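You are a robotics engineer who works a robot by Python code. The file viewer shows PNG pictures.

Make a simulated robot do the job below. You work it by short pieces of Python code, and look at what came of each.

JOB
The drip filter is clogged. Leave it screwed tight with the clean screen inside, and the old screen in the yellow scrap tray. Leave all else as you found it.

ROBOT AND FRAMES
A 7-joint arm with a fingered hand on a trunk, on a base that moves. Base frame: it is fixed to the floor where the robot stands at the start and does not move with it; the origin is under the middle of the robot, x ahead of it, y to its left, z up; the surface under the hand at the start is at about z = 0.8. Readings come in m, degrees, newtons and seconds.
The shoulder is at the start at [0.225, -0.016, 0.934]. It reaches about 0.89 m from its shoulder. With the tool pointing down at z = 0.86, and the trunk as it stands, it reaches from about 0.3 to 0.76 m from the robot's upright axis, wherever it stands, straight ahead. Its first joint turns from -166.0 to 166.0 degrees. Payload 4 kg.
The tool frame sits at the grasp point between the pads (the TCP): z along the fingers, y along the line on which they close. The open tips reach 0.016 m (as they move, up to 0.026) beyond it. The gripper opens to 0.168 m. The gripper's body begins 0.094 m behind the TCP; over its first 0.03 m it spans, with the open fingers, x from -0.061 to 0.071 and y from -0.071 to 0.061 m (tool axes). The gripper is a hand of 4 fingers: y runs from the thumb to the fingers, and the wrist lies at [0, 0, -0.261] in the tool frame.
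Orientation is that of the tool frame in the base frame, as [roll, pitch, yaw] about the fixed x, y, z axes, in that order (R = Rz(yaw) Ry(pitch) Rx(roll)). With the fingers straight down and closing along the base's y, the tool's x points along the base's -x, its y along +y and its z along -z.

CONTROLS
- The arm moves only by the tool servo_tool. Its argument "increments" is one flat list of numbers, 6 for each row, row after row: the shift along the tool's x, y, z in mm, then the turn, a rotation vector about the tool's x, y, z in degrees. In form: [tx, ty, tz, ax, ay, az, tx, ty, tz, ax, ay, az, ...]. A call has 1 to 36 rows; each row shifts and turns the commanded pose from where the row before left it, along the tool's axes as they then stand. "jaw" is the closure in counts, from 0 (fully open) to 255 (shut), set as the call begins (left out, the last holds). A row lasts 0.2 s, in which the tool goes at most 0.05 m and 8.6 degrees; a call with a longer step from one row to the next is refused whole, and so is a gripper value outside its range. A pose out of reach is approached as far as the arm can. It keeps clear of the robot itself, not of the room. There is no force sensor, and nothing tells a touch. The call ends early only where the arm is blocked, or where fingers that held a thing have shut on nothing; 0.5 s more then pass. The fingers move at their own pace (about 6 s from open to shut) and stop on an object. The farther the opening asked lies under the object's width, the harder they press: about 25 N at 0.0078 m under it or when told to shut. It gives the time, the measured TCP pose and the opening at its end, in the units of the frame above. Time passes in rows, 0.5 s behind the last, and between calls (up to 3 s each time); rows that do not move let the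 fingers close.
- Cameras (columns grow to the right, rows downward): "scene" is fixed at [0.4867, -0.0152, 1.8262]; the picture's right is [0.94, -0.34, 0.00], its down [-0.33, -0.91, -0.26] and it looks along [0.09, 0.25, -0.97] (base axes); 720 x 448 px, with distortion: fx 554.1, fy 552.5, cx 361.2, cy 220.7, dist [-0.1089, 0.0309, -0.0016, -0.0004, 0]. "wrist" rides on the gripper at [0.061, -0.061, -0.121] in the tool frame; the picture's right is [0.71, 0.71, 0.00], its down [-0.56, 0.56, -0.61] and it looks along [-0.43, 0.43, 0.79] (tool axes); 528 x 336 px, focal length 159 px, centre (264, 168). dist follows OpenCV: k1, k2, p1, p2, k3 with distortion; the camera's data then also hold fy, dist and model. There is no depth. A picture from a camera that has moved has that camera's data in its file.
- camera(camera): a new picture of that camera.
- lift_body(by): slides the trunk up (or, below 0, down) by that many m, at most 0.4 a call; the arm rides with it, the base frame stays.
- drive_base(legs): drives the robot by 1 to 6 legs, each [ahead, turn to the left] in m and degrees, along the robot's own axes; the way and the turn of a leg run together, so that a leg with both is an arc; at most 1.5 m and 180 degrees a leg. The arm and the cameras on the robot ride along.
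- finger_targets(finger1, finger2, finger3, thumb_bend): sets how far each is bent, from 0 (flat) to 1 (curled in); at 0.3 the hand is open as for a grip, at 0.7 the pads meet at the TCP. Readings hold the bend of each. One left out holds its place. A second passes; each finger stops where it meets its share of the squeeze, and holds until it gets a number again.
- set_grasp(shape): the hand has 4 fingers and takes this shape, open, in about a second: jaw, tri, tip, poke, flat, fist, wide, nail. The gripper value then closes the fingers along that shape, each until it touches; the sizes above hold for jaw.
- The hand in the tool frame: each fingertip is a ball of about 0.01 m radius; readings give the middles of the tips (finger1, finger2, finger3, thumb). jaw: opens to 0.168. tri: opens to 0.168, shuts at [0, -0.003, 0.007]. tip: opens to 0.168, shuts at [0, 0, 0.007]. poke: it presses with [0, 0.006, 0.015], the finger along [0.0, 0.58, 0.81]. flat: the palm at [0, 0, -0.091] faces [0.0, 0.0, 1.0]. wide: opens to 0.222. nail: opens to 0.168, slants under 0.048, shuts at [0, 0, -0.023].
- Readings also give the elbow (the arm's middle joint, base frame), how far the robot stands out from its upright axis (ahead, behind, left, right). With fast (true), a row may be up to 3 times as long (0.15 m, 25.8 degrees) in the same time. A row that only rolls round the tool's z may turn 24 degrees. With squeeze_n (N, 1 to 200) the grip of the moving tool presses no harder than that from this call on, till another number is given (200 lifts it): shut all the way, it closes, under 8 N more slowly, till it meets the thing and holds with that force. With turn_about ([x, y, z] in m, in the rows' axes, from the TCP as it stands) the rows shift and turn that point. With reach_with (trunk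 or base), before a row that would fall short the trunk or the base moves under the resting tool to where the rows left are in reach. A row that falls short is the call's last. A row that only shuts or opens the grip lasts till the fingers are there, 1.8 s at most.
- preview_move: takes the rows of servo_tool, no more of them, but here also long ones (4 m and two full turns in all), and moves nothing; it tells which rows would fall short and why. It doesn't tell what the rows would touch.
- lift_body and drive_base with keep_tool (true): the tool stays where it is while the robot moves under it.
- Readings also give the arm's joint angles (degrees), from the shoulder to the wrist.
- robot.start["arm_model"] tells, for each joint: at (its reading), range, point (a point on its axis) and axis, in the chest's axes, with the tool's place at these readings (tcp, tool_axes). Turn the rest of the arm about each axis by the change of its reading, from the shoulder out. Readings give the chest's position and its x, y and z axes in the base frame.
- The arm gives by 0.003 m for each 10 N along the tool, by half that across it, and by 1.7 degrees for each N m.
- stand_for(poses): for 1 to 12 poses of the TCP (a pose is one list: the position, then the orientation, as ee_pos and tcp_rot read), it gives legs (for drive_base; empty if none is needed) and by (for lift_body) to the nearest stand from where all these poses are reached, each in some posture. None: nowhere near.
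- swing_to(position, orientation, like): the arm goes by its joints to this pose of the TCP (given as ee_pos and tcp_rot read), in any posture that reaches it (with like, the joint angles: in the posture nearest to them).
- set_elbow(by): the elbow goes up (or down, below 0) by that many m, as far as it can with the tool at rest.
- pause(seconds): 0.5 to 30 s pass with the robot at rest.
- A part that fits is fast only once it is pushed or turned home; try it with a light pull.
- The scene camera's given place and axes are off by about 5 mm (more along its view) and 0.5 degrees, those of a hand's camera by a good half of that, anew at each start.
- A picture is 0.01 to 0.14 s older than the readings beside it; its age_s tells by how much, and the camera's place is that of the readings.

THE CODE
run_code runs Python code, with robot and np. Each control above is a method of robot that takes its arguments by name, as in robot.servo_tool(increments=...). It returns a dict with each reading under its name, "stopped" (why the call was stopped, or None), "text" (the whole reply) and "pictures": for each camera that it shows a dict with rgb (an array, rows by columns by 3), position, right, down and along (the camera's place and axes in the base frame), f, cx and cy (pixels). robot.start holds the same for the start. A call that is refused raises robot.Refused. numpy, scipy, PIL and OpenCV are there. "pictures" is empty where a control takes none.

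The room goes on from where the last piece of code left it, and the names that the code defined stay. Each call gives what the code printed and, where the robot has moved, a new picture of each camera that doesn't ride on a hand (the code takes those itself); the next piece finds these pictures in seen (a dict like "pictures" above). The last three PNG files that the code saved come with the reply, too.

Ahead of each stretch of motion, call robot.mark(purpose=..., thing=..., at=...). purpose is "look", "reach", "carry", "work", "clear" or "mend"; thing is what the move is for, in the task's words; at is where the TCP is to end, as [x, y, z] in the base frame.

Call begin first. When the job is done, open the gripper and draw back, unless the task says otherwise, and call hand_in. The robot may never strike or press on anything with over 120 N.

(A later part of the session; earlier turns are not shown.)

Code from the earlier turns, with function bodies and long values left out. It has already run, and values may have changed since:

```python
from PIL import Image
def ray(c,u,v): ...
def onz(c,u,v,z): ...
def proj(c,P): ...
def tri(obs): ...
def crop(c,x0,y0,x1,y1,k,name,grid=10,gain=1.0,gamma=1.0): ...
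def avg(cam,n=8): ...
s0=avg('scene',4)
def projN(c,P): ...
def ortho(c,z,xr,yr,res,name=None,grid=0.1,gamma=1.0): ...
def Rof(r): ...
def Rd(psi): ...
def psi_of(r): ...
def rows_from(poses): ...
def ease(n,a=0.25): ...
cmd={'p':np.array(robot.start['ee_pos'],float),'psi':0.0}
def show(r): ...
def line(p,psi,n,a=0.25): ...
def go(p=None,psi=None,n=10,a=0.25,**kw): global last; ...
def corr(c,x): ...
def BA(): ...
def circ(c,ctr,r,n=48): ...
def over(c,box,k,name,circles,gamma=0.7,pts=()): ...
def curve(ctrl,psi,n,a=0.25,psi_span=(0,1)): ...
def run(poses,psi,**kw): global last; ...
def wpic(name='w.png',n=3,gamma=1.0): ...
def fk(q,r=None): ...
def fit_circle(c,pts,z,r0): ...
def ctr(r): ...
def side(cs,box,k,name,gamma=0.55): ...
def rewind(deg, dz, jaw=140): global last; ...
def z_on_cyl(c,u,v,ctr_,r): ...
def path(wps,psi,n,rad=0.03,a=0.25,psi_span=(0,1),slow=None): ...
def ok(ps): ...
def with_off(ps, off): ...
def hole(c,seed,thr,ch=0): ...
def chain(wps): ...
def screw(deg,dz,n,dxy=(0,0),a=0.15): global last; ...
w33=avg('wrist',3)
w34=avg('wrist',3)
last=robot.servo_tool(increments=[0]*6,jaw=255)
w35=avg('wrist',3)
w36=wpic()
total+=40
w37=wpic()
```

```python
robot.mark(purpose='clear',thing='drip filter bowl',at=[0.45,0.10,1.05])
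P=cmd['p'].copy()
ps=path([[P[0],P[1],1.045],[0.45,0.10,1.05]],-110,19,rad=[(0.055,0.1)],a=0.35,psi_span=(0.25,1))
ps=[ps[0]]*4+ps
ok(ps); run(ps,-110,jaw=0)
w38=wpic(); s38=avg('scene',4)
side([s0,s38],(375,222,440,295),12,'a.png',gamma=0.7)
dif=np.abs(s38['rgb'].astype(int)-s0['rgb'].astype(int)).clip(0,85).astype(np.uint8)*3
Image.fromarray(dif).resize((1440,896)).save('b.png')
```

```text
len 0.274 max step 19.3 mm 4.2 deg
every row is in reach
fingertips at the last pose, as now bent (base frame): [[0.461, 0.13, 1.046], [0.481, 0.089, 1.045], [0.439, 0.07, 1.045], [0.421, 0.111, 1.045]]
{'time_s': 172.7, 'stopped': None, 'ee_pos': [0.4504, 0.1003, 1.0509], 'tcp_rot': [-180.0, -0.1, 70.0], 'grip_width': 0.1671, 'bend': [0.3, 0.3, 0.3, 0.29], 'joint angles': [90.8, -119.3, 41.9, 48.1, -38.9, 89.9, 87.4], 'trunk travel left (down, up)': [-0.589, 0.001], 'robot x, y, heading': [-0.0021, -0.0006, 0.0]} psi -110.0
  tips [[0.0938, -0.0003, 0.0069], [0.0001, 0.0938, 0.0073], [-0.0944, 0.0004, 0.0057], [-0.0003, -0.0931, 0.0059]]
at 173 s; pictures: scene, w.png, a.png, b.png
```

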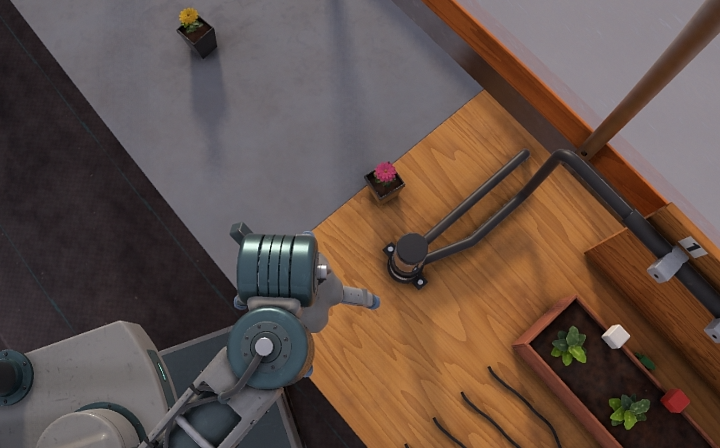

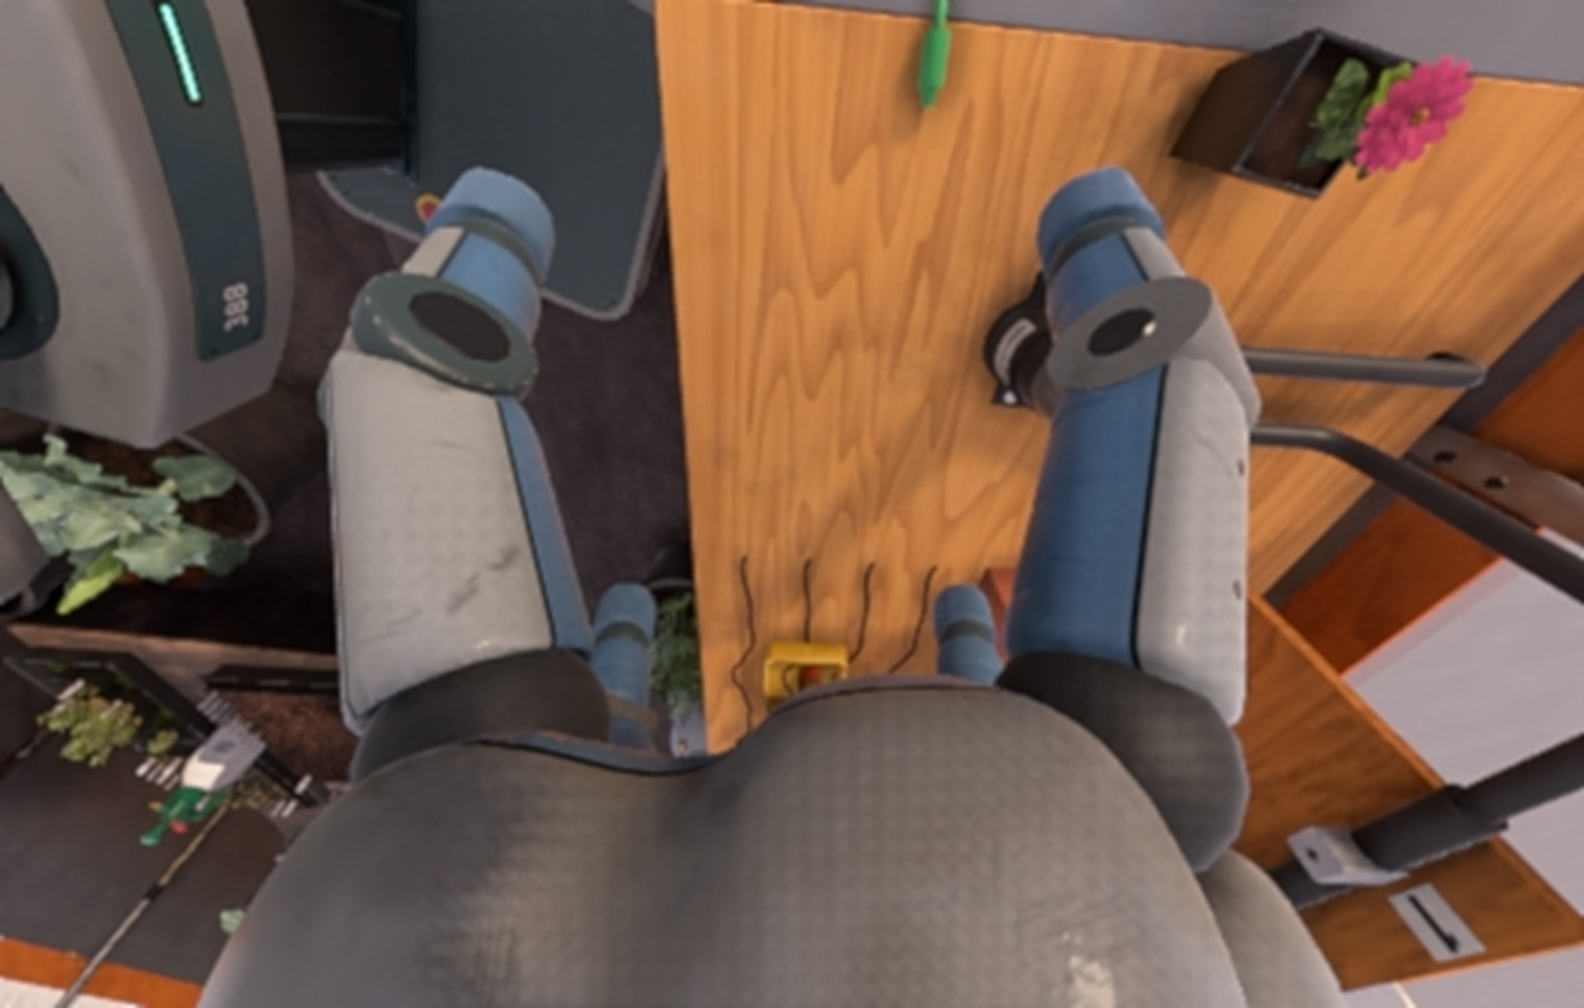

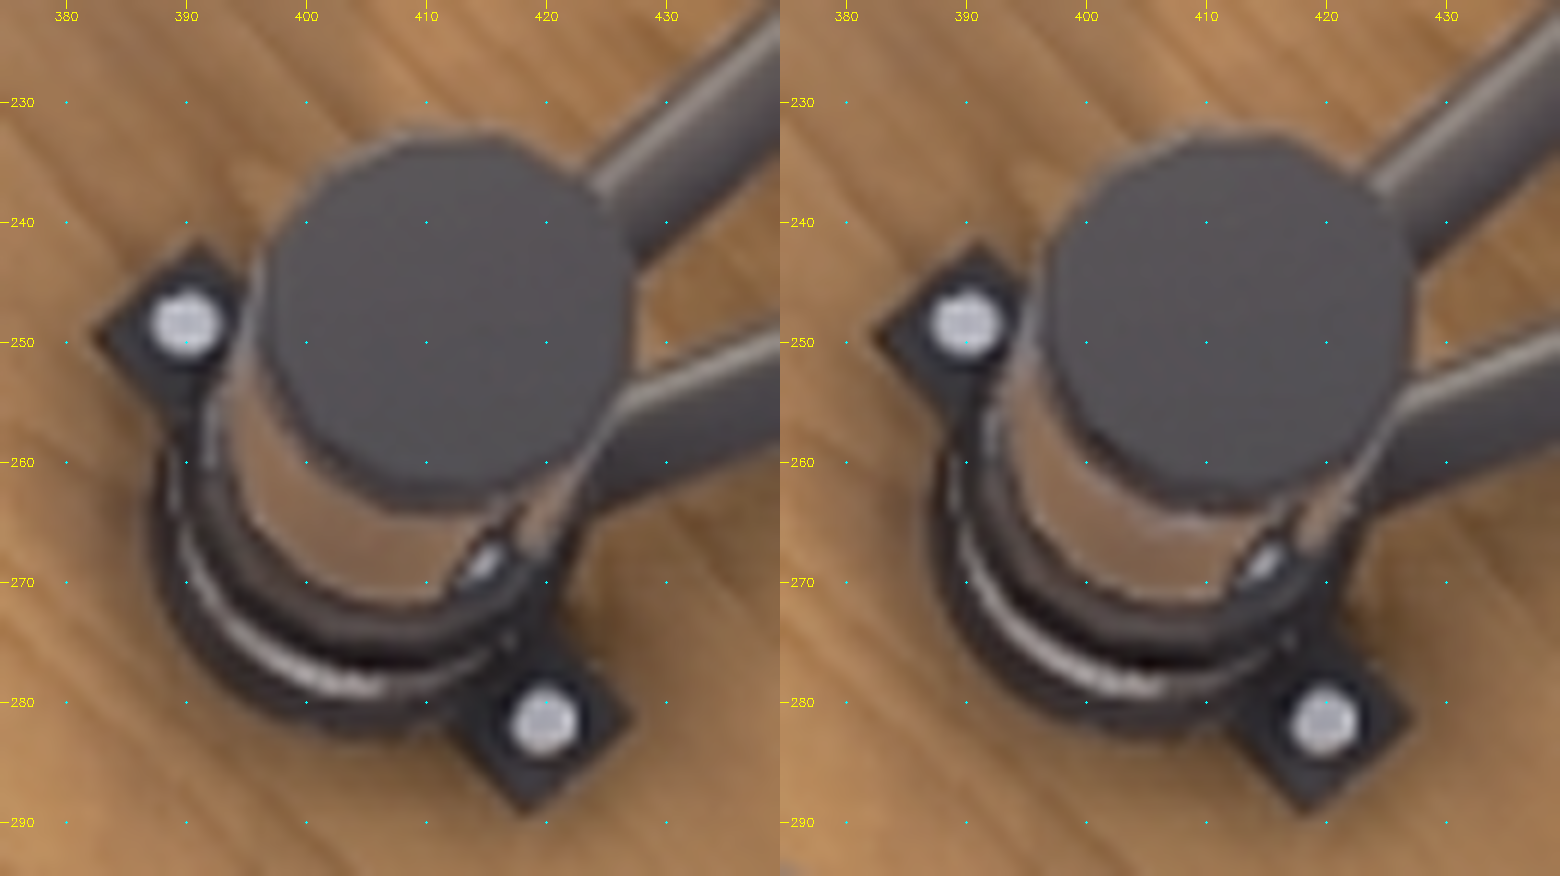

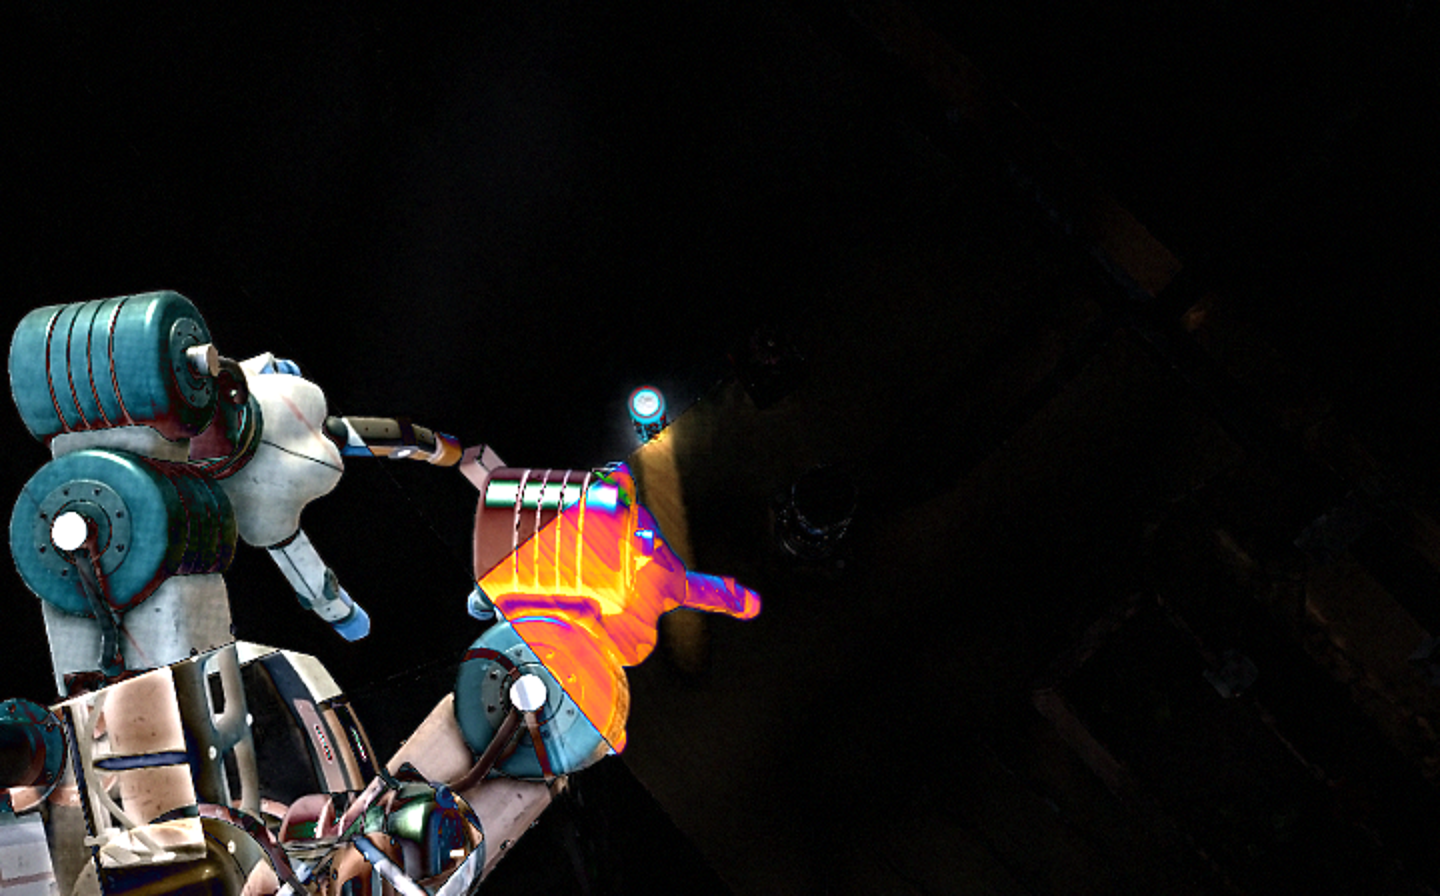

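Request:
hand_in()

```text
Handed in.
```

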